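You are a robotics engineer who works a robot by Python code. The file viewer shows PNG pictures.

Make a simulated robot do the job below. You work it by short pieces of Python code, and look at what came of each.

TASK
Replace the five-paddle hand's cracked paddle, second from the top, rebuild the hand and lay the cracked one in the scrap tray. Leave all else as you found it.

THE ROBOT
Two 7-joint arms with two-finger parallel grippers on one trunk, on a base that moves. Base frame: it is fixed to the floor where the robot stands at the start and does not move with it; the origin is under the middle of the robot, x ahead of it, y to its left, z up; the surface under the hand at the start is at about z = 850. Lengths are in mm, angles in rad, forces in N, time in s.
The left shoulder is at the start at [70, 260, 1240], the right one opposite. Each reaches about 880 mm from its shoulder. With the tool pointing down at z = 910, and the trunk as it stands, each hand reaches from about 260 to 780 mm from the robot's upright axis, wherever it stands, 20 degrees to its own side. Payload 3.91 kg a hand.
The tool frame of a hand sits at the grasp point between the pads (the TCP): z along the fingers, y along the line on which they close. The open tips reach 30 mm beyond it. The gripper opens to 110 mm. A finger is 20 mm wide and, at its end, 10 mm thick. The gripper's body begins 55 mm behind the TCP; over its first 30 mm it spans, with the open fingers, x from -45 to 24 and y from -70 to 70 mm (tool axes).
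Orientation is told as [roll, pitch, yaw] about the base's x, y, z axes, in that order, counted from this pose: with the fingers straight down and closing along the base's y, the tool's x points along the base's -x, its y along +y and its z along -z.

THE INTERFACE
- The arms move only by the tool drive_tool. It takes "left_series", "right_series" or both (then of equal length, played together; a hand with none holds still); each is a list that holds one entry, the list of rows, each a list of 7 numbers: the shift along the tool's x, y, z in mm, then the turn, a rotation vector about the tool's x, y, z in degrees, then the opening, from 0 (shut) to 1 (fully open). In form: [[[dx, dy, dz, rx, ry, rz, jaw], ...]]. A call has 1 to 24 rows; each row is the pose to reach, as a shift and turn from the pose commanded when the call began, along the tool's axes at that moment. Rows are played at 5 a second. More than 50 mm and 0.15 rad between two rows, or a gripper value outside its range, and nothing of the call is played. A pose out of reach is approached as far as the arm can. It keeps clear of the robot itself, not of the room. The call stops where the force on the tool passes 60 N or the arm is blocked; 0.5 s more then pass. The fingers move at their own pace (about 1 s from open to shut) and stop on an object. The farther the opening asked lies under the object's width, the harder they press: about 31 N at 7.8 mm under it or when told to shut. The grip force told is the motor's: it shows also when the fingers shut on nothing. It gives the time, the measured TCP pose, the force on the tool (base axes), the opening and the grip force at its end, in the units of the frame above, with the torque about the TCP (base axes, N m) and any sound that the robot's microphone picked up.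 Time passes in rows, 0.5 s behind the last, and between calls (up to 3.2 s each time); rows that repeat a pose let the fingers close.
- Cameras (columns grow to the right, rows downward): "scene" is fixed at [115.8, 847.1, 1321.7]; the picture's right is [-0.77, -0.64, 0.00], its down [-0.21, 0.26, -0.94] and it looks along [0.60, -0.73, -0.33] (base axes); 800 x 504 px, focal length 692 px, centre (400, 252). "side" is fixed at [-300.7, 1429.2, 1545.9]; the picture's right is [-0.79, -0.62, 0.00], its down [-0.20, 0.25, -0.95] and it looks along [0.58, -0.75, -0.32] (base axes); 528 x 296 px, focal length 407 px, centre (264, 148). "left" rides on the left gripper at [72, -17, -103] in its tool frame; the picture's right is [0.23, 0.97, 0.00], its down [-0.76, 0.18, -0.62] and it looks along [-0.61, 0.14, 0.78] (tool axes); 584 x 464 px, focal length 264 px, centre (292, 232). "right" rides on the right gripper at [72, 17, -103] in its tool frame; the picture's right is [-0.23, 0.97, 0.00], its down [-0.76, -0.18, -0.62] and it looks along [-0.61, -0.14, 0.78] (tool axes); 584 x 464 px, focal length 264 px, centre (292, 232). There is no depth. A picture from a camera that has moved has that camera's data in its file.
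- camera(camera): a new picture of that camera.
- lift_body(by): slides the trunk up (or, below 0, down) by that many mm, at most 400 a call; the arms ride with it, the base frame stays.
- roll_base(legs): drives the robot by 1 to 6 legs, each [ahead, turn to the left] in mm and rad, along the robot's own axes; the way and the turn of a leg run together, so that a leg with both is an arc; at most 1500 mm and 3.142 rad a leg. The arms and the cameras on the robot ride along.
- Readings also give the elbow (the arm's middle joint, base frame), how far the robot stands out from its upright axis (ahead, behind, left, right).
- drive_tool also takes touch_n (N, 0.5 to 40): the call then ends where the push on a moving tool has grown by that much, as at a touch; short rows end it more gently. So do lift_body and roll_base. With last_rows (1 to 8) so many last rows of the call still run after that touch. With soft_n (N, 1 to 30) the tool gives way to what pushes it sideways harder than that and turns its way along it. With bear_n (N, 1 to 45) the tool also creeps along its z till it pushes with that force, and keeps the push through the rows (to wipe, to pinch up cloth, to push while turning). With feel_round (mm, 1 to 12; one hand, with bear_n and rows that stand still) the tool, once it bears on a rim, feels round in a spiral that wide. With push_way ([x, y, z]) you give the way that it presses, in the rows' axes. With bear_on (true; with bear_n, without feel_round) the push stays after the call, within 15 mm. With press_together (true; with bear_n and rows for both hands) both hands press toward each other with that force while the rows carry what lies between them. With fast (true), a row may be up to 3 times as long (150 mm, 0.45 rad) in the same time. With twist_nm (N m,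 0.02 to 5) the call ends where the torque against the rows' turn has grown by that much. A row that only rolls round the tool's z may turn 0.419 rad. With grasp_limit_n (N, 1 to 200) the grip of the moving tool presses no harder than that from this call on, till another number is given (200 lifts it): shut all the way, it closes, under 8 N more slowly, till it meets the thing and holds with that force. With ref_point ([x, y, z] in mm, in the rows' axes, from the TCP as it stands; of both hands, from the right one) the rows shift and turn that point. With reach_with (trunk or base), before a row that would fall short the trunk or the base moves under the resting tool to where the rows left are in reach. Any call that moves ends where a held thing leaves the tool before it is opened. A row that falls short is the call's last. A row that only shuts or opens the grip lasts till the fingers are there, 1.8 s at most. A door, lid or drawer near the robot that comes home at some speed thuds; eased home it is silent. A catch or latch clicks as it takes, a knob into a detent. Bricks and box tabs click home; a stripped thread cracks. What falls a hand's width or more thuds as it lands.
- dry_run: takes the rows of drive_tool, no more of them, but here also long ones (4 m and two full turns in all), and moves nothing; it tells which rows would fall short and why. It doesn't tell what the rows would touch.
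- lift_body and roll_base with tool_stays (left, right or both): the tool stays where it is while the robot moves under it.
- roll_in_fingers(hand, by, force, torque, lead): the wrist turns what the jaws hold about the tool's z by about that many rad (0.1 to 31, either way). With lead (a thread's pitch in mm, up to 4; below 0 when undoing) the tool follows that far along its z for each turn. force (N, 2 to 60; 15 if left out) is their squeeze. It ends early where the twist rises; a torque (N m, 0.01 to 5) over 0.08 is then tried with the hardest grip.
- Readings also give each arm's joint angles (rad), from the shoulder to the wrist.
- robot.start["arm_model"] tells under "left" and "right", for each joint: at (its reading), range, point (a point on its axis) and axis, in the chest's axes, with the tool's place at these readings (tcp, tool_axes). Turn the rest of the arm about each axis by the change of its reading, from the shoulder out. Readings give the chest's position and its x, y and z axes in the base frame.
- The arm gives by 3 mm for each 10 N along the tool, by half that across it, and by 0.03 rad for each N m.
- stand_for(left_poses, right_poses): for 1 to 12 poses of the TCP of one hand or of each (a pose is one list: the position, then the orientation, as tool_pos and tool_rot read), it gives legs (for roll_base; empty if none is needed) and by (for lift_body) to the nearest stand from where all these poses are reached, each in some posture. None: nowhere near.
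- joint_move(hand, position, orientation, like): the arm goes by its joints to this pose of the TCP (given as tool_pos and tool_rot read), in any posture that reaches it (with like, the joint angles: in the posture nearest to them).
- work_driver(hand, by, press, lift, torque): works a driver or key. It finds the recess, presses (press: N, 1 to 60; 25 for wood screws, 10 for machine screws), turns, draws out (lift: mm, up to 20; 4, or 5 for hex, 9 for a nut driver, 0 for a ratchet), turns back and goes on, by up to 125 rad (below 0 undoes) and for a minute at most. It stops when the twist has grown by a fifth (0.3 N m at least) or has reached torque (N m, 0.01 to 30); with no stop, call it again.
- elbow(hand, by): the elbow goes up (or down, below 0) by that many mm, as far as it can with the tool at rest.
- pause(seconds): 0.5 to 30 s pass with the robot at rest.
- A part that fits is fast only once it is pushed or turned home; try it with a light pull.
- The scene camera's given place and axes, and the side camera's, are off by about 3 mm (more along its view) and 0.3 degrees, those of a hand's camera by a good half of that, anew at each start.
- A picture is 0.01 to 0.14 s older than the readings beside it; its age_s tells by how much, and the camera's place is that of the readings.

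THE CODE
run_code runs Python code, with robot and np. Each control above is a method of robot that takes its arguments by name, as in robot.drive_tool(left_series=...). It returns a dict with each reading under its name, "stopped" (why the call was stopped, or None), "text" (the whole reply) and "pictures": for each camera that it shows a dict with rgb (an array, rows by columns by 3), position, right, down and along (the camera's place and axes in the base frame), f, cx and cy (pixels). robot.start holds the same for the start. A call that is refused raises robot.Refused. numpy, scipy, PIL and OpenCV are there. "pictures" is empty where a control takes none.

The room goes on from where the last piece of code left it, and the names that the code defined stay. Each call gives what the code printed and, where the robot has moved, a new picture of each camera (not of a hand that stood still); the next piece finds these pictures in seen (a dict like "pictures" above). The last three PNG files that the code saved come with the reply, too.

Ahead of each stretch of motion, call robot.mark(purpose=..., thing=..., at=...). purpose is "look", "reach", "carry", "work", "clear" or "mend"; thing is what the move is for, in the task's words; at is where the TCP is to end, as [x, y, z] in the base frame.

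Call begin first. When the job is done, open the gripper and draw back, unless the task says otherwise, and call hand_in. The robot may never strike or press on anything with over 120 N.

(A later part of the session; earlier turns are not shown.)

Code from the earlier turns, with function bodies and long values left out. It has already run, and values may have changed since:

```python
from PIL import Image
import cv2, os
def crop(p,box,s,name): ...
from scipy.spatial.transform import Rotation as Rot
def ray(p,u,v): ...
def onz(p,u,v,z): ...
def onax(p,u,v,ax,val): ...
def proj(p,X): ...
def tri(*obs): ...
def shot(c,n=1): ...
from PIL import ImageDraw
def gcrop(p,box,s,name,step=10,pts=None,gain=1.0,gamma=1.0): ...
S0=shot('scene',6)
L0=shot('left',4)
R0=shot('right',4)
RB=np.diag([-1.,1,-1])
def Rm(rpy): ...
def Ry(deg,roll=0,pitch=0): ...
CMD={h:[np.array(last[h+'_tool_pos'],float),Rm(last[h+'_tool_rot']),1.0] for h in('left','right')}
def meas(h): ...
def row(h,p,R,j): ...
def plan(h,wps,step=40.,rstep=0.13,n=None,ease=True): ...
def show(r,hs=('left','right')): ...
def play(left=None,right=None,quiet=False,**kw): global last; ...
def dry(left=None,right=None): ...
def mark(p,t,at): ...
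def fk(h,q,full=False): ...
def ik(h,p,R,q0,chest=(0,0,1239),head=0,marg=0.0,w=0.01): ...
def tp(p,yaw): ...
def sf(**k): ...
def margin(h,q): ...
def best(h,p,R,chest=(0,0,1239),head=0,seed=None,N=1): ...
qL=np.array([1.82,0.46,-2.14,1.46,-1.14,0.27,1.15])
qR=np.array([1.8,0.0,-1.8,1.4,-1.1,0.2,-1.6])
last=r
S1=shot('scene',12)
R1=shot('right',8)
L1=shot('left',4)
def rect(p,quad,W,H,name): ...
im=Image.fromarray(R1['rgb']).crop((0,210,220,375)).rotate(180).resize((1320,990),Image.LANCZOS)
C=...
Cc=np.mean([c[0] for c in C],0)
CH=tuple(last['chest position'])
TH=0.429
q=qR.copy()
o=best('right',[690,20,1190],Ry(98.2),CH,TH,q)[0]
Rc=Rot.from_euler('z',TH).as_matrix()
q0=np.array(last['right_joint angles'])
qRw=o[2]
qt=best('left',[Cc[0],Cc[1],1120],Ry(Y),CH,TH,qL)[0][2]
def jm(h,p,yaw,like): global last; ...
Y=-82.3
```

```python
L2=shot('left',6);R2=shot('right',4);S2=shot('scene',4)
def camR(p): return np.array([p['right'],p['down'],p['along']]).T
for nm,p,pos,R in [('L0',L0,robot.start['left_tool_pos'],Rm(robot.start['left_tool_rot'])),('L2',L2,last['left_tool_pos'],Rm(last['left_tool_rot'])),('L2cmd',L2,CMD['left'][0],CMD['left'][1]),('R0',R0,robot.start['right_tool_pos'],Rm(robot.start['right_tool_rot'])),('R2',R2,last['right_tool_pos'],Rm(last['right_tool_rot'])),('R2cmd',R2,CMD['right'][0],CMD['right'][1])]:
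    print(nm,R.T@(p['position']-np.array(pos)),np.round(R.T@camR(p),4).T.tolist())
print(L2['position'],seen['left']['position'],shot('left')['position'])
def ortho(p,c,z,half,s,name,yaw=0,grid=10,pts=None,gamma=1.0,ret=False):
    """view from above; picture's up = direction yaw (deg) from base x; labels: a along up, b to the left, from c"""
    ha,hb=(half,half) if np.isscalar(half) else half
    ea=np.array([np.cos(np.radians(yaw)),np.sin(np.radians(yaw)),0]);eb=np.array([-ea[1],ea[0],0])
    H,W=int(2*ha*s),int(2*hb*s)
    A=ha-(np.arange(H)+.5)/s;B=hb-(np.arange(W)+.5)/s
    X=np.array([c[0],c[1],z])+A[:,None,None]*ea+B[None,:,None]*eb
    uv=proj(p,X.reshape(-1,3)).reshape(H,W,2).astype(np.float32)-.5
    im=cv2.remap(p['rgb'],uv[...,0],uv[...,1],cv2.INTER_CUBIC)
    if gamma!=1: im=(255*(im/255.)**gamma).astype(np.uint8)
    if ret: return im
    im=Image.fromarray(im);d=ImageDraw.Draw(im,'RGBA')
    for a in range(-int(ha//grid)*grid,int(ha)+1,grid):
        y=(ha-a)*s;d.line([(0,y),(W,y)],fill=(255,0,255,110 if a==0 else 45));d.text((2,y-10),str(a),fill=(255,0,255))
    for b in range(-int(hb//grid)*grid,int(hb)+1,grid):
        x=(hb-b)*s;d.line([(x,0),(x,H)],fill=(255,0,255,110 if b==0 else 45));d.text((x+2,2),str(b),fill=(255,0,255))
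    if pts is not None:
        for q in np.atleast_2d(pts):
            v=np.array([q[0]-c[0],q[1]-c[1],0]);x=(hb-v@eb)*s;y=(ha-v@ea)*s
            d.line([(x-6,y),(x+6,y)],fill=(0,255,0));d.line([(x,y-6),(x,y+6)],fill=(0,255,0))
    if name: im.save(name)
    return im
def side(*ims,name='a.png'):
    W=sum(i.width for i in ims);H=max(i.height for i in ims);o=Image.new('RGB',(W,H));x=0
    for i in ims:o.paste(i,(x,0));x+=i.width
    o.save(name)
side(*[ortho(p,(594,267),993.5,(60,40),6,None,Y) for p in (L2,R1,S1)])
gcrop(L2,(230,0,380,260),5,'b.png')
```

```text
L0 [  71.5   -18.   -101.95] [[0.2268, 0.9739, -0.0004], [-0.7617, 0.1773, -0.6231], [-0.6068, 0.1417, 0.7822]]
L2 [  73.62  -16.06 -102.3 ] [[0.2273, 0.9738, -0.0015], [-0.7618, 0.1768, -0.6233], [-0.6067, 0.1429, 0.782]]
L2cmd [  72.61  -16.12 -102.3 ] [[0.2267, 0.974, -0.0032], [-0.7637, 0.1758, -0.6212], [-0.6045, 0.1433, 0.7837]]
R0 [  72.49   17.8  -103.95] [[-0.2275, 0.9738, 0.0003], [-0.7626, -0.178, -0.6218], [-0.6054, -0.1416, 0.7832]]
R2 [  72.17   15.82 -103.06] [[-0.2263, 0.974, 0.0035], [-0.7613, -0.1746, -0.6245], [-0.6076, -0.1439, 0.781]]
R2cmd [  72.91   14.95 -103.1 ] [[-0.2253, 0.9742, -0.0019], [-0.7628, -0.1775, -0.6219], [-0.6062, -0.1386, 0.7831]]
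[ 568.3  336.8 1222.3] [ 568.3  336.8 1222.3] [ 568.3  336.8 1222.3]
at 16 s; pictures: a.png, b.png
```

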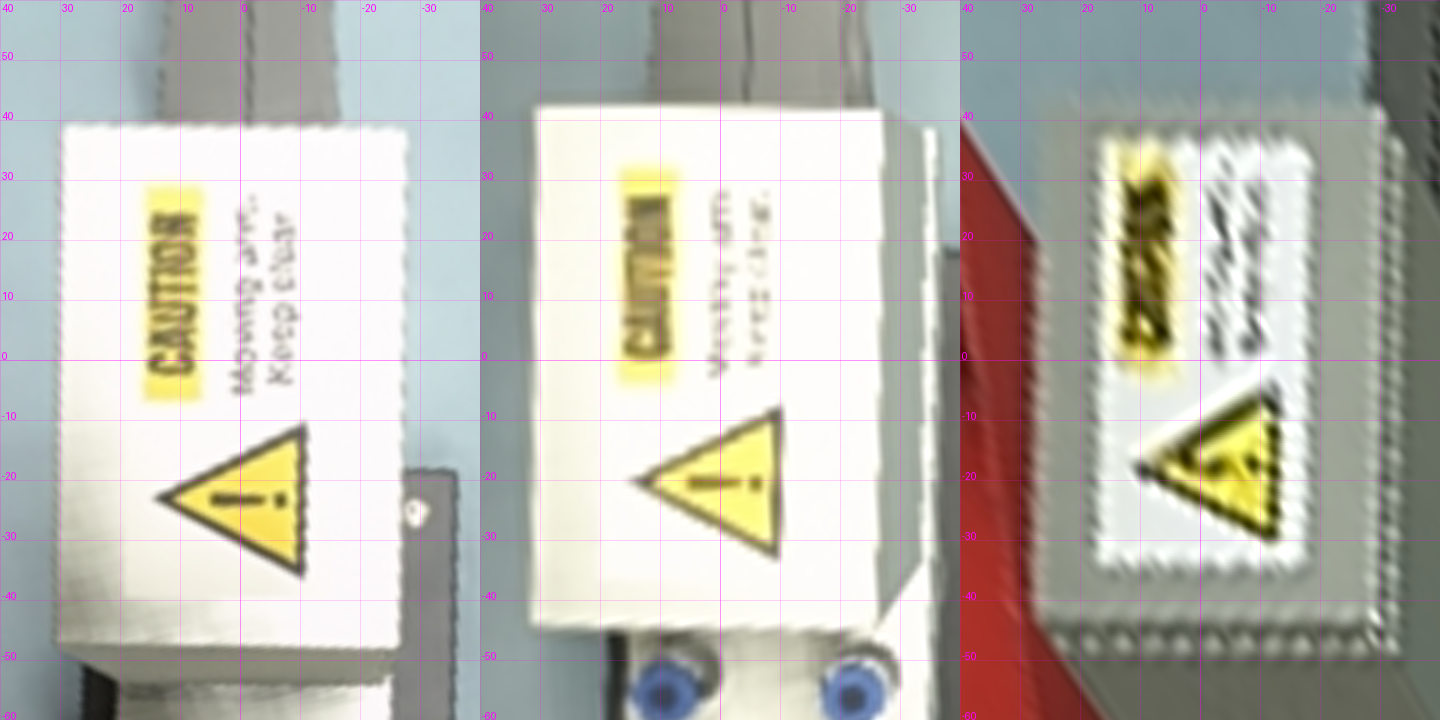

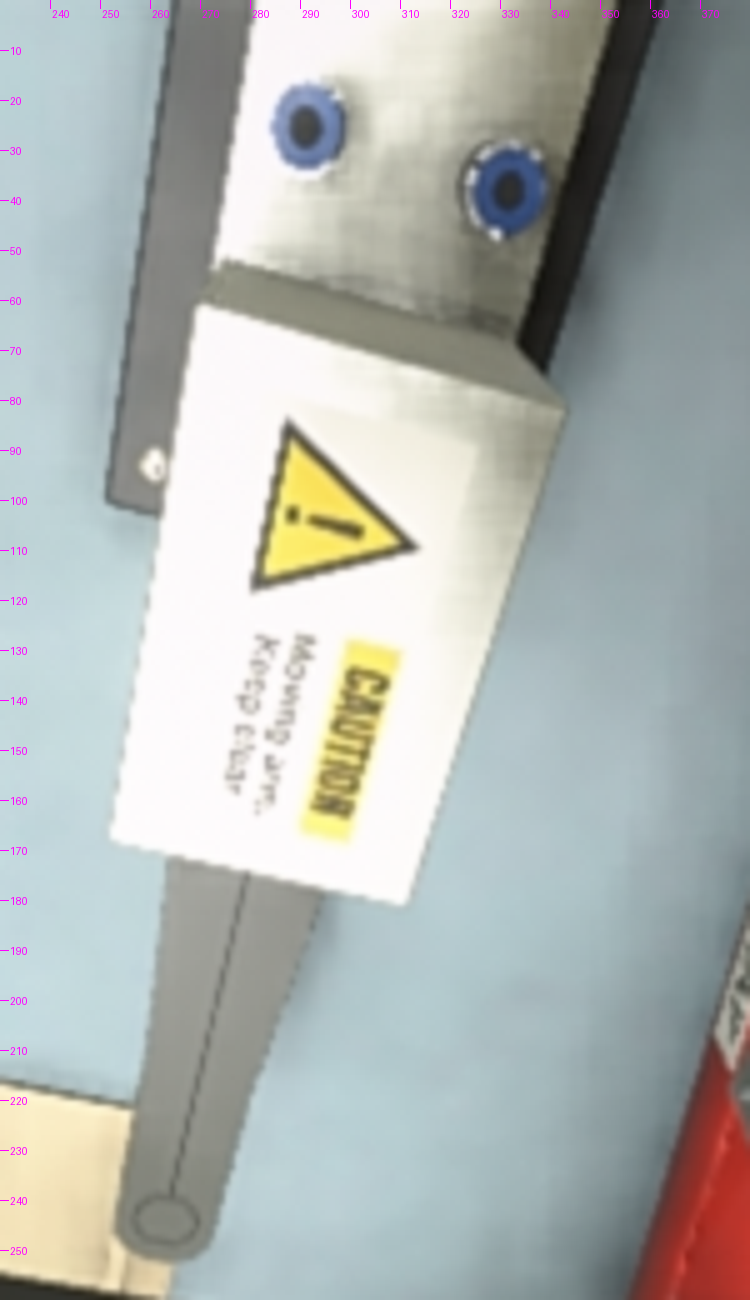

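```python
Y=-82.85
EA=np.array([np.cos(np.radians(Y)),np.sin(np.radians(Y)),0]);EB=np.array([-EA[1],EA[0],0]);EZ=np.array([0,0,1.])
def nomR(sg):
    r=np.array([0.2272*sg,0.9738,0]);a=np.array([-0.607,0.1416*sg,0.782]);r/=np.linalg.norm(r);a-=r*(a@r);a/=np.linalg.norm(a)
    return np.array([r,np.cross(a,r),a]).T
MNT={'left':(np.array([72,-16.8,-103.]),nomR(1)),'right':(np.array([72,16.8,-103.]),nomR(-1))}
def toolof(p,h):
    R=camR(p)@MNT[h][1].T;U,_,V=np.linalg.svd(R);R=U@V
    return p['position']-R@MNT[h][0],R
def rpy(R): return Rot.from_matrix(R@RB).as_euler('xyz',degrees=True)
def true(h,p=None):
    p=p or shot(h);P_,R_=toolof(p,h);print(h,'cam-derived',P_,rpy(R_),' cmd',CMD[h][0],rpy(CMD[h][1]));return P_,R_
true('left',L2);true('right',R2)
PC=np.array([595.5,269.9,985])
mark('reach','cover',PC)
s=plan('left',[(PC+[0,0,45],Ry(Y),78),(PC,None,78)],step=35)
play(left=s)
L3=shot('left',4);true('left',L3)
```

```text
left cam-derived [ 594.77  268.07 1119.1 ] [  0.14   0.19 -82.33]  cmd [ 594.  267. 1120.] [  0.    0.  -82.3]
right cam-derived [ 691.6    19.2  1189.97] [ 0.13  0.08 98.32]  cmd [ 690.   20. 1190.] [ 0.   0.  98.2]
t=17.3 stopped=None
 left pos [595.2 270.5 985. ] rot(deg) [0.0, -0.11, -82.74] F [ 0.2 -0.3  0.4] T [0.0, 0.03, 0.01] w 77.9 g 0.1
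  | left joints allow a turn about the tool's z of: [4.538, -1.571]
left cam-derived [594.96 269.02 983.72] [ -0.04  -0.26 -82.73]  cmd [595.5 269.9 985. ] [  0.     0.   -82.85]
at 17 s; pictures: scene, left, side
```

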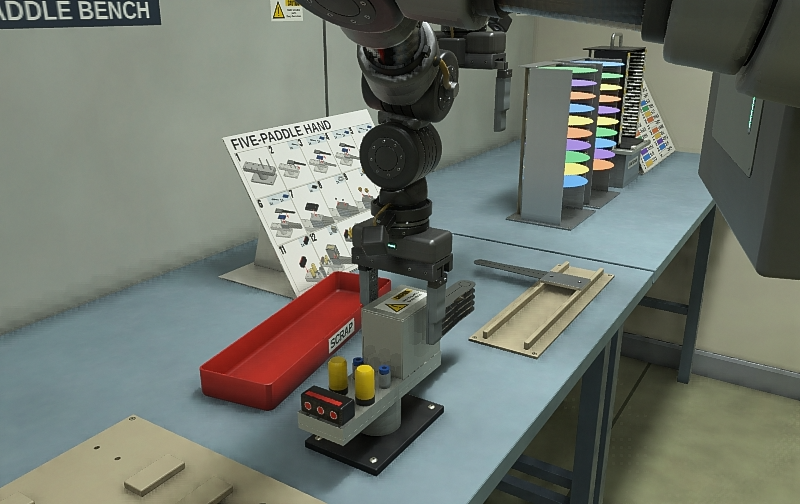

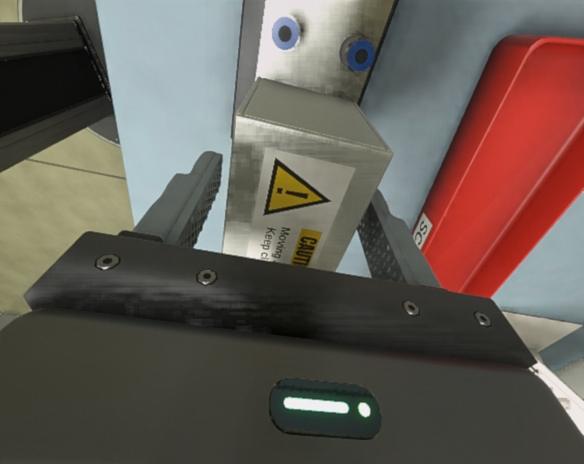

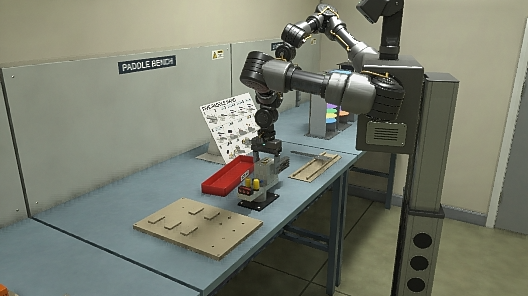

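```python
side(*[ortho(p,PC,993.5,(60,40),8,None,Y) for p in (L2,L3)])
gcrop(L3,(150,0,450,260),4,'b.png',gamma=.7)
```

```text
at 17 s; pictures: a.png, b.png
```

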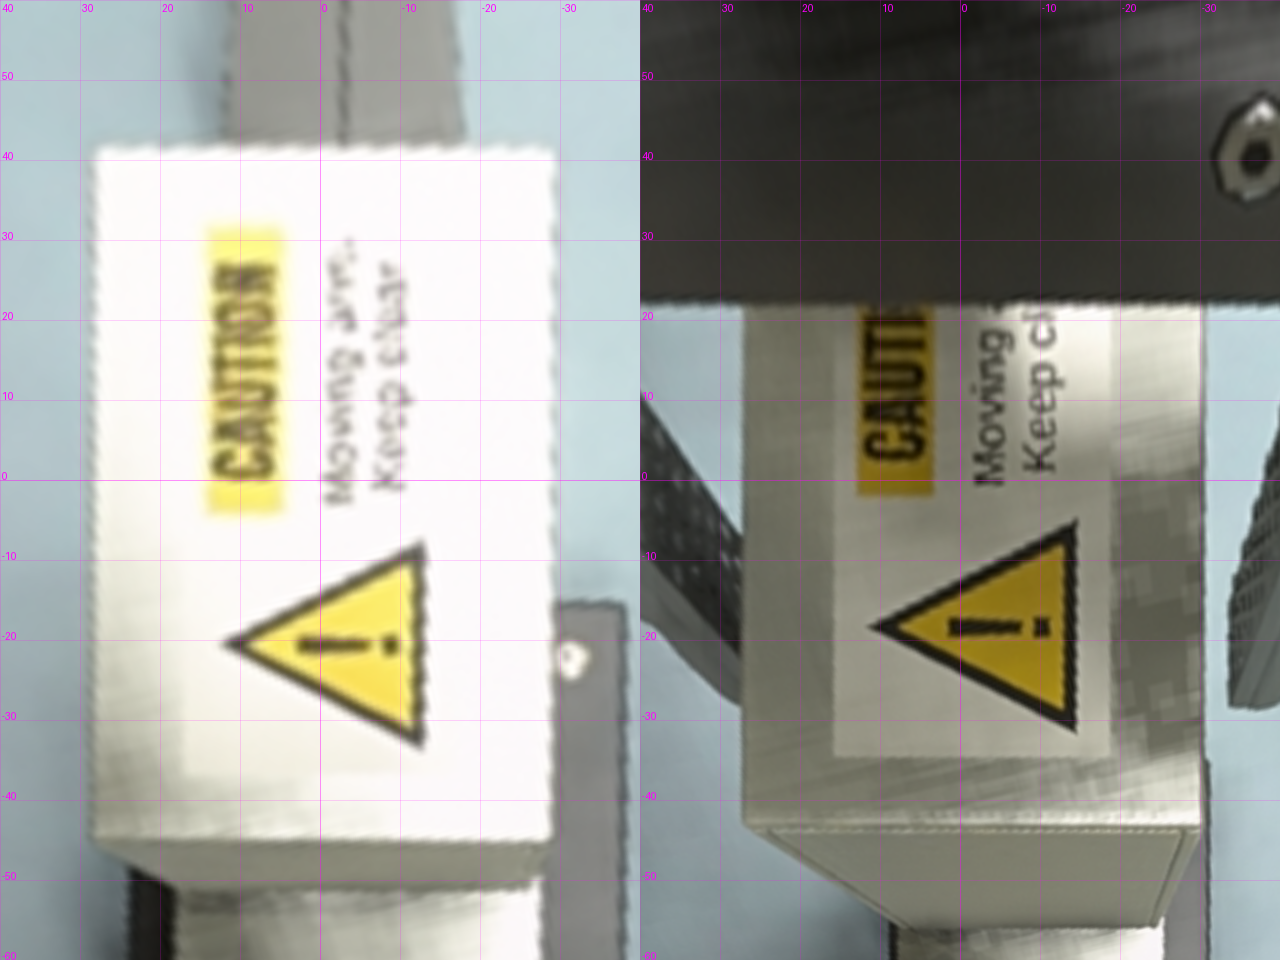

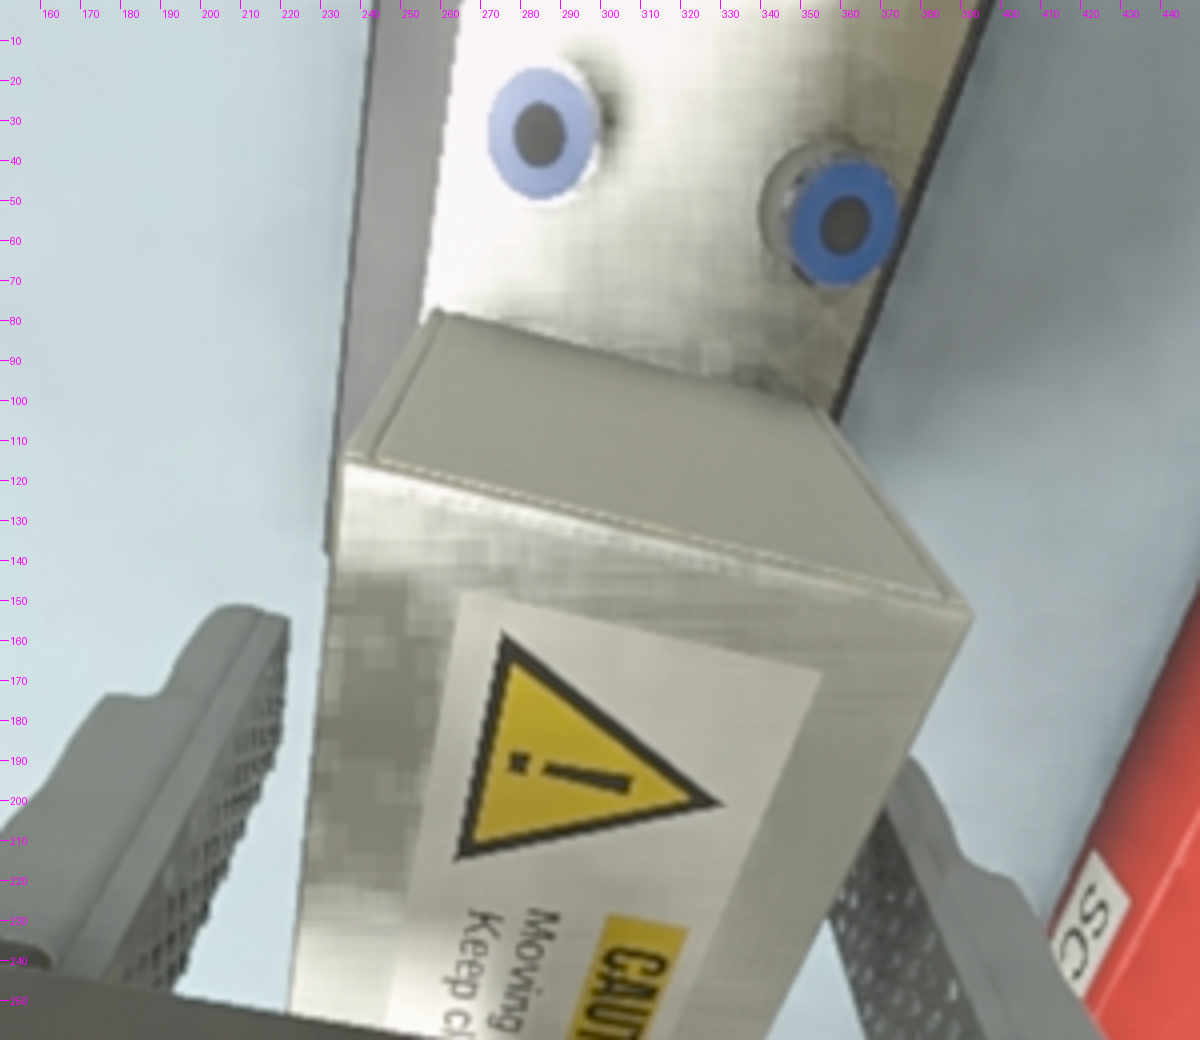

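```python
def atpose(p,h,P_,R_):
    q=dict(p);Rc_=R_@MNT[h][1];q['position']=np.array(P_)+R_@MNT[h][0];q['right'],q['down'],q['along']=Rc_.T;q['tool']=(np.array(P_,float),np.array(R_));q['hand']=h;q['raw']=p.get('raw',{k:p[k] for k in('position','right','down','along')});return q
def hs(h,n=5): return atpose(shot(h,n),h,CMD[h][0],CMD[h][1])
L2c=atpose(L2,'left',[594,267,1120],Ry(-82.3));L3c=atpose(L3,'left',PC,Ry(Y))
side(*[ortho(p,PC,993.5,(60,40),8,None,Y) for p in (L2c,L3c)])
def intool(p,h,u,v,ax,val):
    d=MNT[h][1]@np.array([(u-292)/263.8,(v-232)/263.8,1]);o=MNT[h][0];return o+d*(val-o[ax])/d[ax]
print(intool(L3,'left',222.5,154.5,2,30),intool(L3,'left',191,147,2,30),intool(L3,'left',388,192,2,30))
```

```text
[ 10.93 -39.83  30.  ] [ 11.29 -55.84  30.  ] [ 9.96 54.38 30.  ]
at 17 s; pictures: a.png
```

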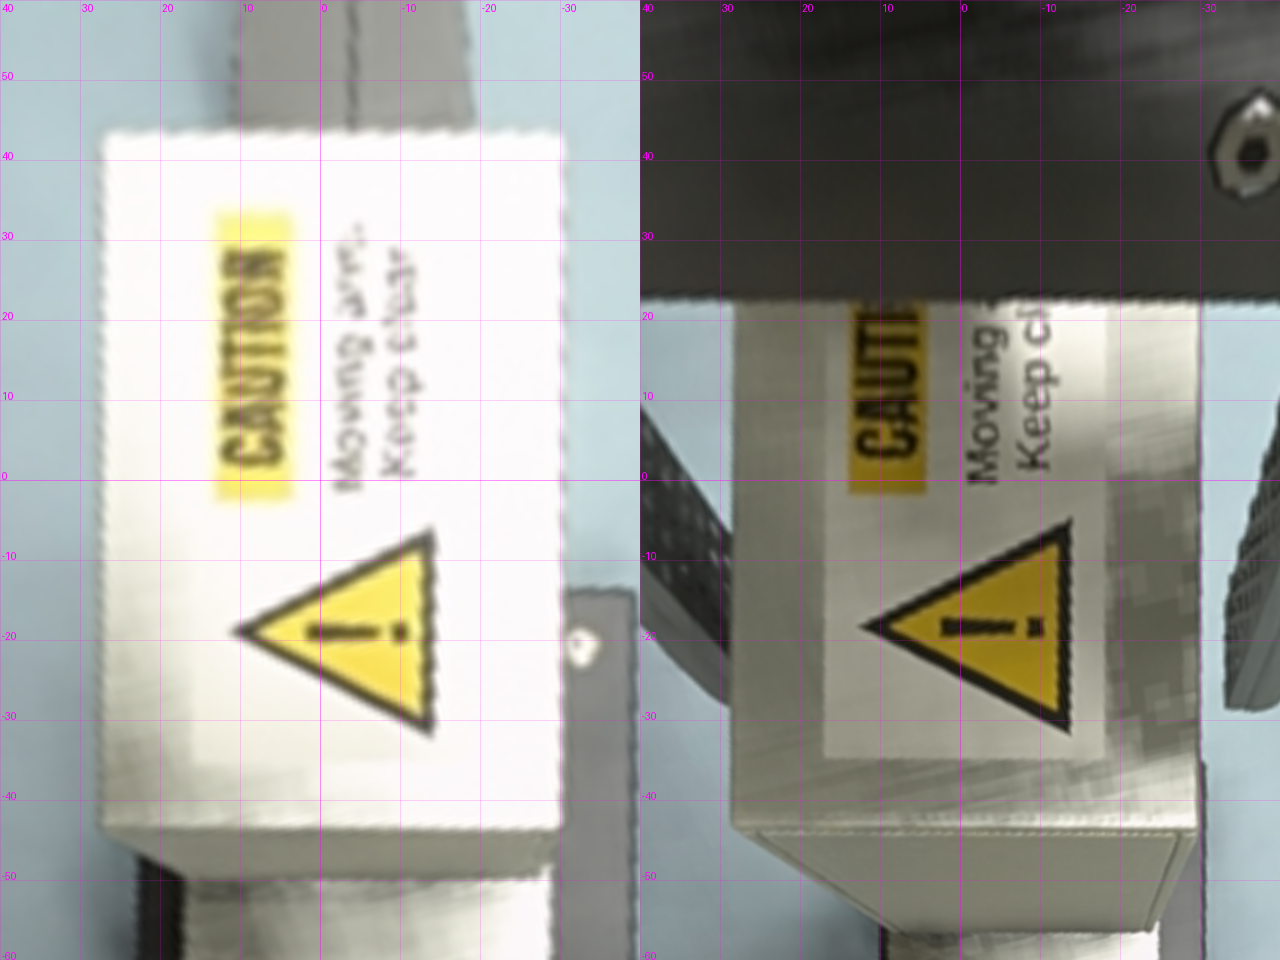

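```python
def hold(h,j,n=1): return [(CMD[h][0].copy(),CMD[h][1],j/110.)]*n
play(left=hold('left',44,1))
L4=hs('left');
mark('carry','cover',PC+[0,0,95])
play(left=plan('left',[(PC+[0,0,6],None,None)],n=2,ease=False)+[(PC+[0,0,z],Ry(Y),.4) for z in (16,32,54,76,90,95)])
L5=hs('left');S5=shot('scene',8)
gcrop(S5,(340,270,490,400),8,'a.png')
side(*[ortho(p,(620,600),864,(210,160),2.2,None,7.15,grid=20) for p in (L0,L1)],name='b.png')
```

```text
t=17.9 stopped=None
 left pos [594.  270.3 983.9] rot(deg) [-0.11, -0.11, -82.74] F [-1.3 -1.1 -0.4] T [0.13, -0.03, 0.05] w 57.6 g 31.2
  | left joints allow a turn about the tool's z of: [4.538, -1.571]
t=19.9 stopped=None
 left pos [ 595.3  268.3 1079.7] rot(deg) [0.0, -0.11, -82.74] F [-0.2 -0.4 -0.1] T [-0.01, 0.0, 0.04] w 57.6 g 31.2
  | left joints allow a turn about the tool's z of: [4.538, -1.571]
  | heard: pop
at 20 s; pictures: scene, left, side, a.png, b.png
```

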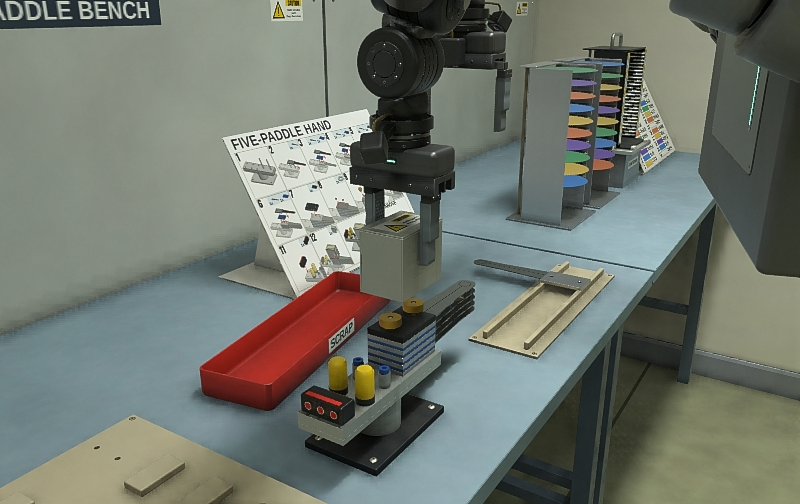

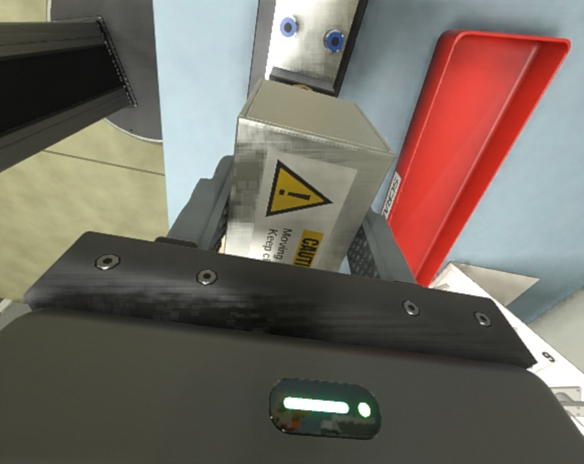

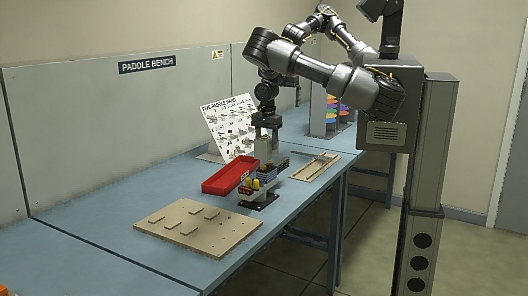

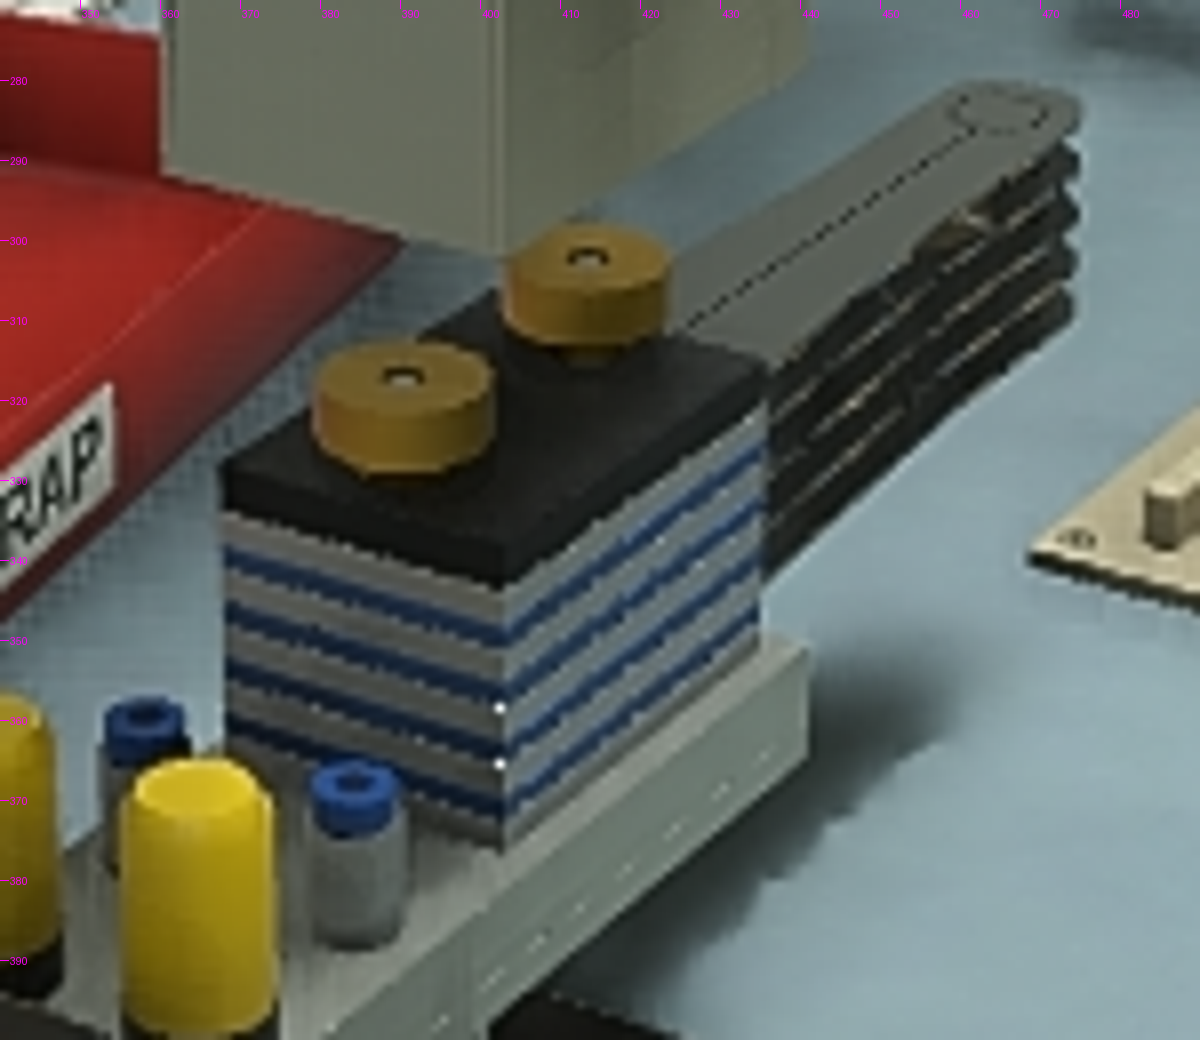

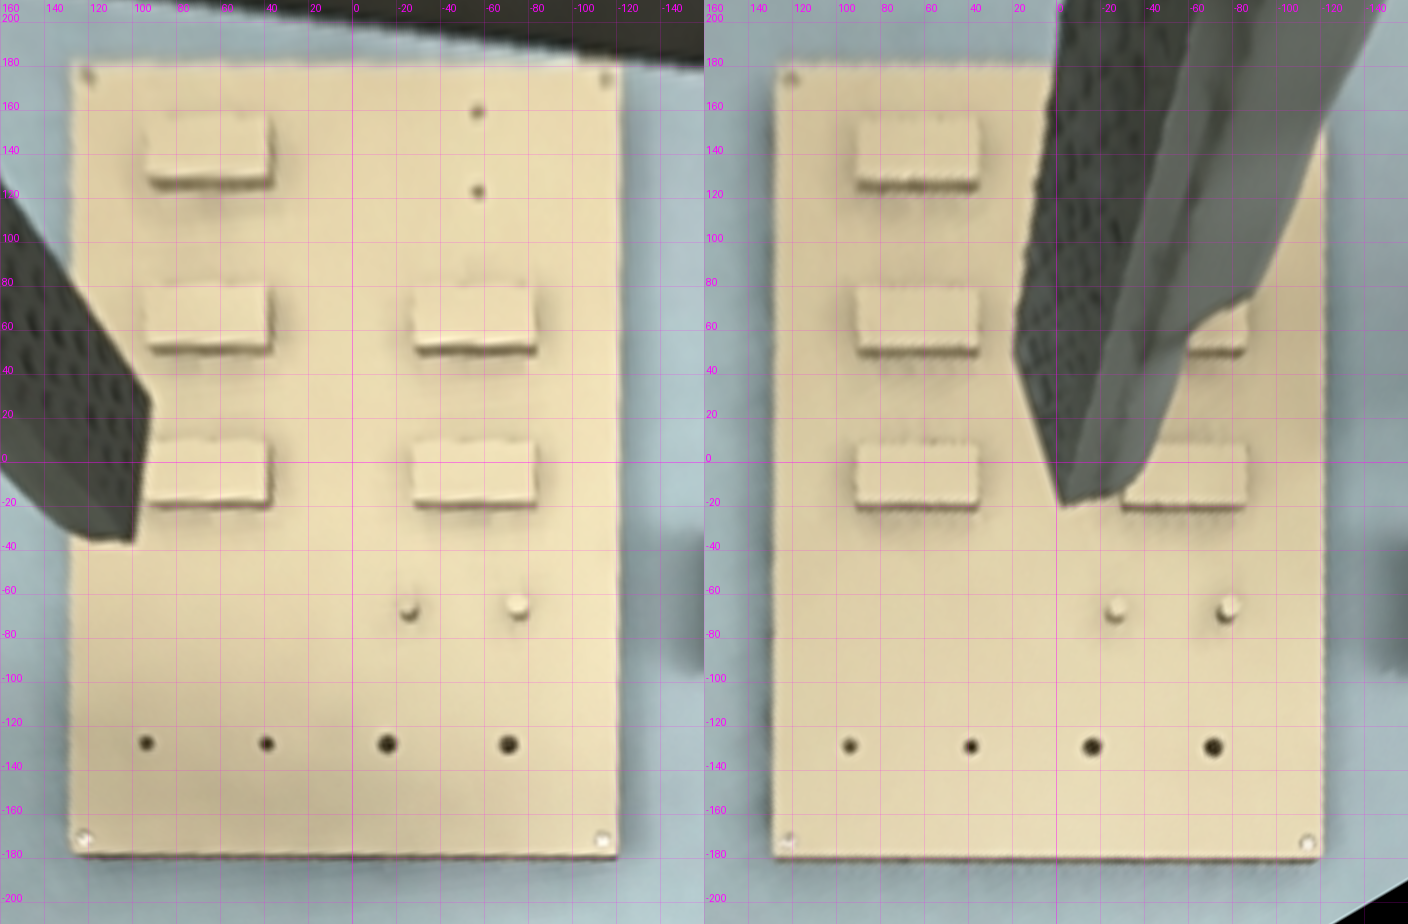

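```python
def BD(a,b,z): 
    t=np.radians(7.15);return np.array([620+a*np.cos(t)-b*np.sin(t),600+a*np.sin(t)+b*np.cos(t),z])
PB=BD(-72,70,929)
mark('carry','cover',PB)
play(left=plan('left',[([575,430,1075],None,None),(PB+[2,-12,60],None,None),(PB+[0,0,12],None,None)],step=44))
L6=hs('left')
r=play(left=[(PB+[0,0,z],Ry(Y),.4) for z in (8,4,1,-2,-5,-8)],touch_n=4)
```

```text
t=22.8 stopped=None
 left pos [540.1 662.1 939.9] rot(deg) [0.0, -0.11, -82.74] F [ 0.2  0.4 -1.3] T [0.0, 0.02, 0.05] w 57.6 g 30.9
  | left joints allow a turn about the tool's z of: [3.491, -2.793]
t=24.3 stopped=stopped in row 5 (left hand): the force on the tool changed by as much as was asked; the commanded pose now lies on the row's line, as far along as the tool got
 left pos [539.7 662.7 929.9] rot(deg) [-0.11, -0.11, -82.74] F [ 0.4 -1.  -1.7] T [0.0, -0.02, 0.01] w 57.6 g 31.4
  | left joints allow a turn about the tool's z of: [3.491, -2.793]
  | stopped in row 5 (left hand): the force on the tool changed by as much as was asked; the commanded pose now lies on the row's line, as far along as the tool got
at 24 s; pictures: scene, left, side
```

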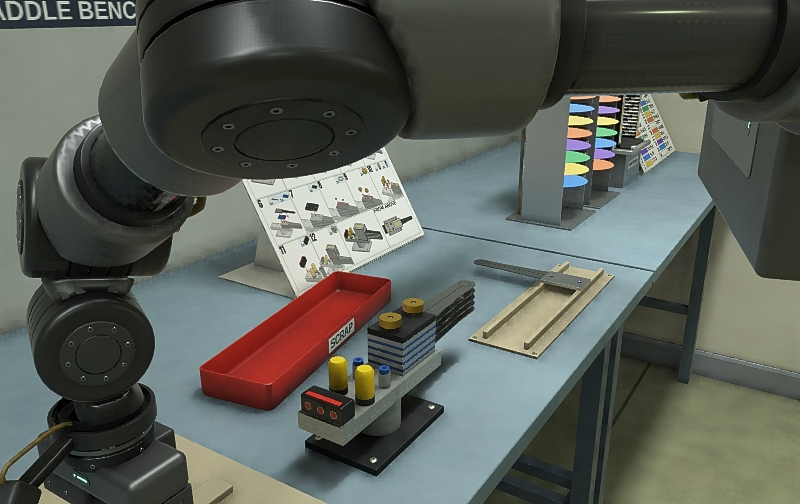

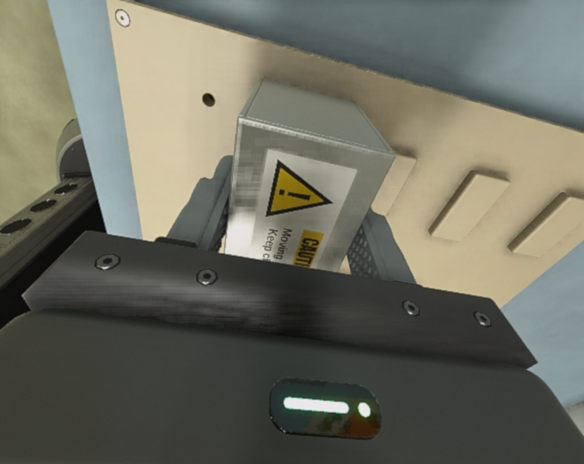

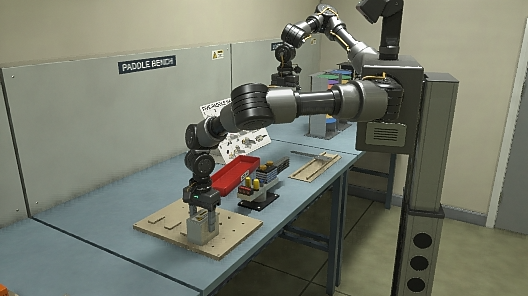

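```python
def online(h,p0,p1,R=None,Pm=None):
    # after a touch stop: commanded pose is on the line p0->p1
    p0=np.array(p0,float);d=np.array(p1,float)-p0;d/=np.linalg.norm(d)
    m=(meas(h)[0]+toolof(last['pictures'][h],h)[0])/2 if h in last.get('pictures',{}) else meas(h)[0]
    CMD[h][0]=p0+d*((m-p0)@d)
    if R is not None: CMD[h][1]=R
    print('cmd now',CMD[h][0])
online('left',PB+[0,0,12],PB,Ry(Y))
PBz=CMD['left'][0].copy();L7=hs('left')
def onb(p,u,v,b=0,c=None):
    c=PC if c is None else c
    o,d=ray(p,u,v);X=o+d*((b-(o-c)@EB)/(d@EB));return np.array([(X-c)@EA,b,X[2]])
def abz(X,c=None):
    c=PC if c is None else c
    return np.array([(X-c)@EA,(X-c)@EB,X[2]])
print('cover corners in scene',[abz(onz(S0,u,v,993.5)) for u,v in[(362,308),(403,319.5),(441,294.7),(403.5,285)]])
print('nuts',onb(S5,390.3,317,-1.5),onb(S5,413.5,302,-1.5))
print('stack edge',[onb(S5,403,v,-25.5) for v in (337.3,343.5,348,351,355,358,362,365,369,372,376.5)])
mark('clear','cover',PBz+[0,0,60])
play(left=hold('left',78,1),quiet=True)
N1=PC-26*EA
mark('reach','rear thumb nut',[N1[0],N1[1],1050])
play(left=plan('left',[(PBz+[0,0,50],None,78),(PBz+[5,-45,90],None,70),([585,380,1058],None,50),([N1[0],N1[1],1050],None,44)],step=44))
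L8=hs('left');true('left')
```

```text
cmd now [539.85 660.49 929.9 ]
cover corners in scene [array([-39.25,  25.38, 993.5 ]), array([-40.16, -31.11, 993.5 ]), array([ 43.8 , -32.36, 993.5 ]), array([ 45.59,  22.24, 993.5 ])]
nuts [-20.82  -1.5  981.58] [ 30.83  -1.5  981.44]
stack edge [array([-31.19, -25.5 , 966.26]), array([-31.17, -25.5 , 958.39]), array([-31.15, -25.5 , 952.64]), array([-31.14, -25.5 , 948.79]), array([-31.13, -25.5 , 943.65]), array([-31.12, -25.5 , 939.77]), array([-31.1 , -25.5 , 934.58]), array([-31.09, -25.5 , 930.68]), array([-31.08, -25.5 , 925.45]), array([-31.07, -25.5 , 921.51]), array([-31.05, -25.5 , 915.58])]
t=27.6 stopped=None
 left pos [ 591.5  294.9 1050.4] rot(deg) [0.23, 0.11, -82.79] F [ 0.   0.  -0.1] T [0.0, -0.02, -0.01] w 43.9 g 0.2
  | left joints allow a turn about the tool's z of: [4.538, -1.571]
left cam-derived [ 591.45  296.34 1049.39] [  0.19   0.14 -82.84]  cmd [ 592.26  295.7  1050.  ] [  0.     0.   -82.85]
at 28 s; pictures: scene, left, side
```

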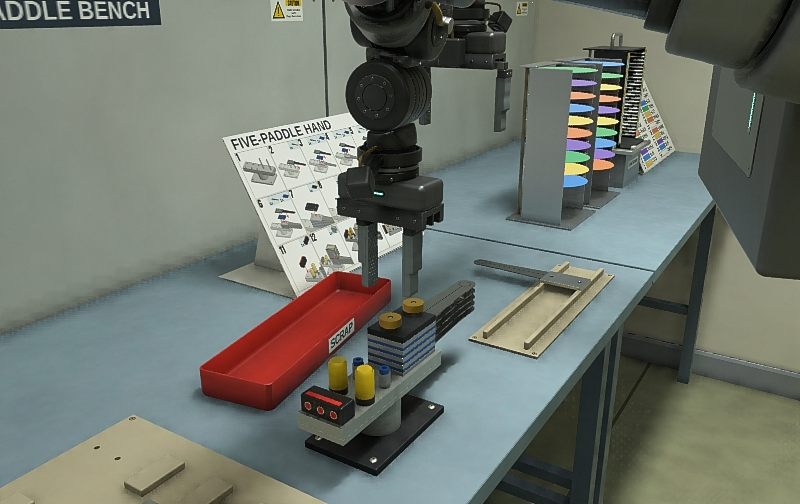

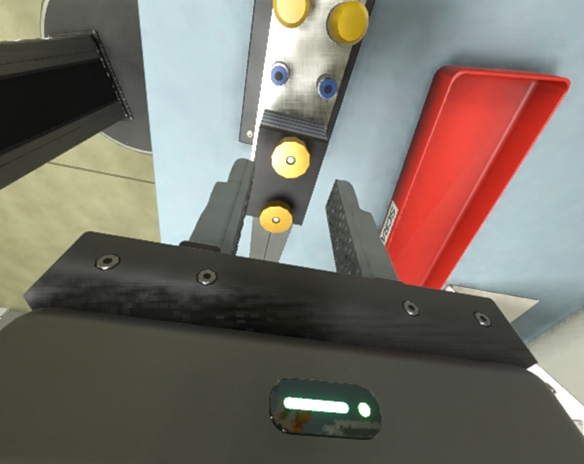

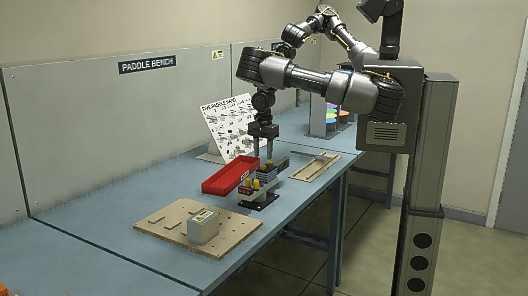

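```python
S8=shot('scene',10);R8=hs('right',6)
gcrop(L8,(225,50,375,250),7,'a.png')
gcrop(S8,(345,255,445,395),9,'b.png',gamma=.7)
gcrop(R8,(300,140,400,280),8,'c.png')
```

```text
at 28 s; pictures: a.png, b.png, c.png
```

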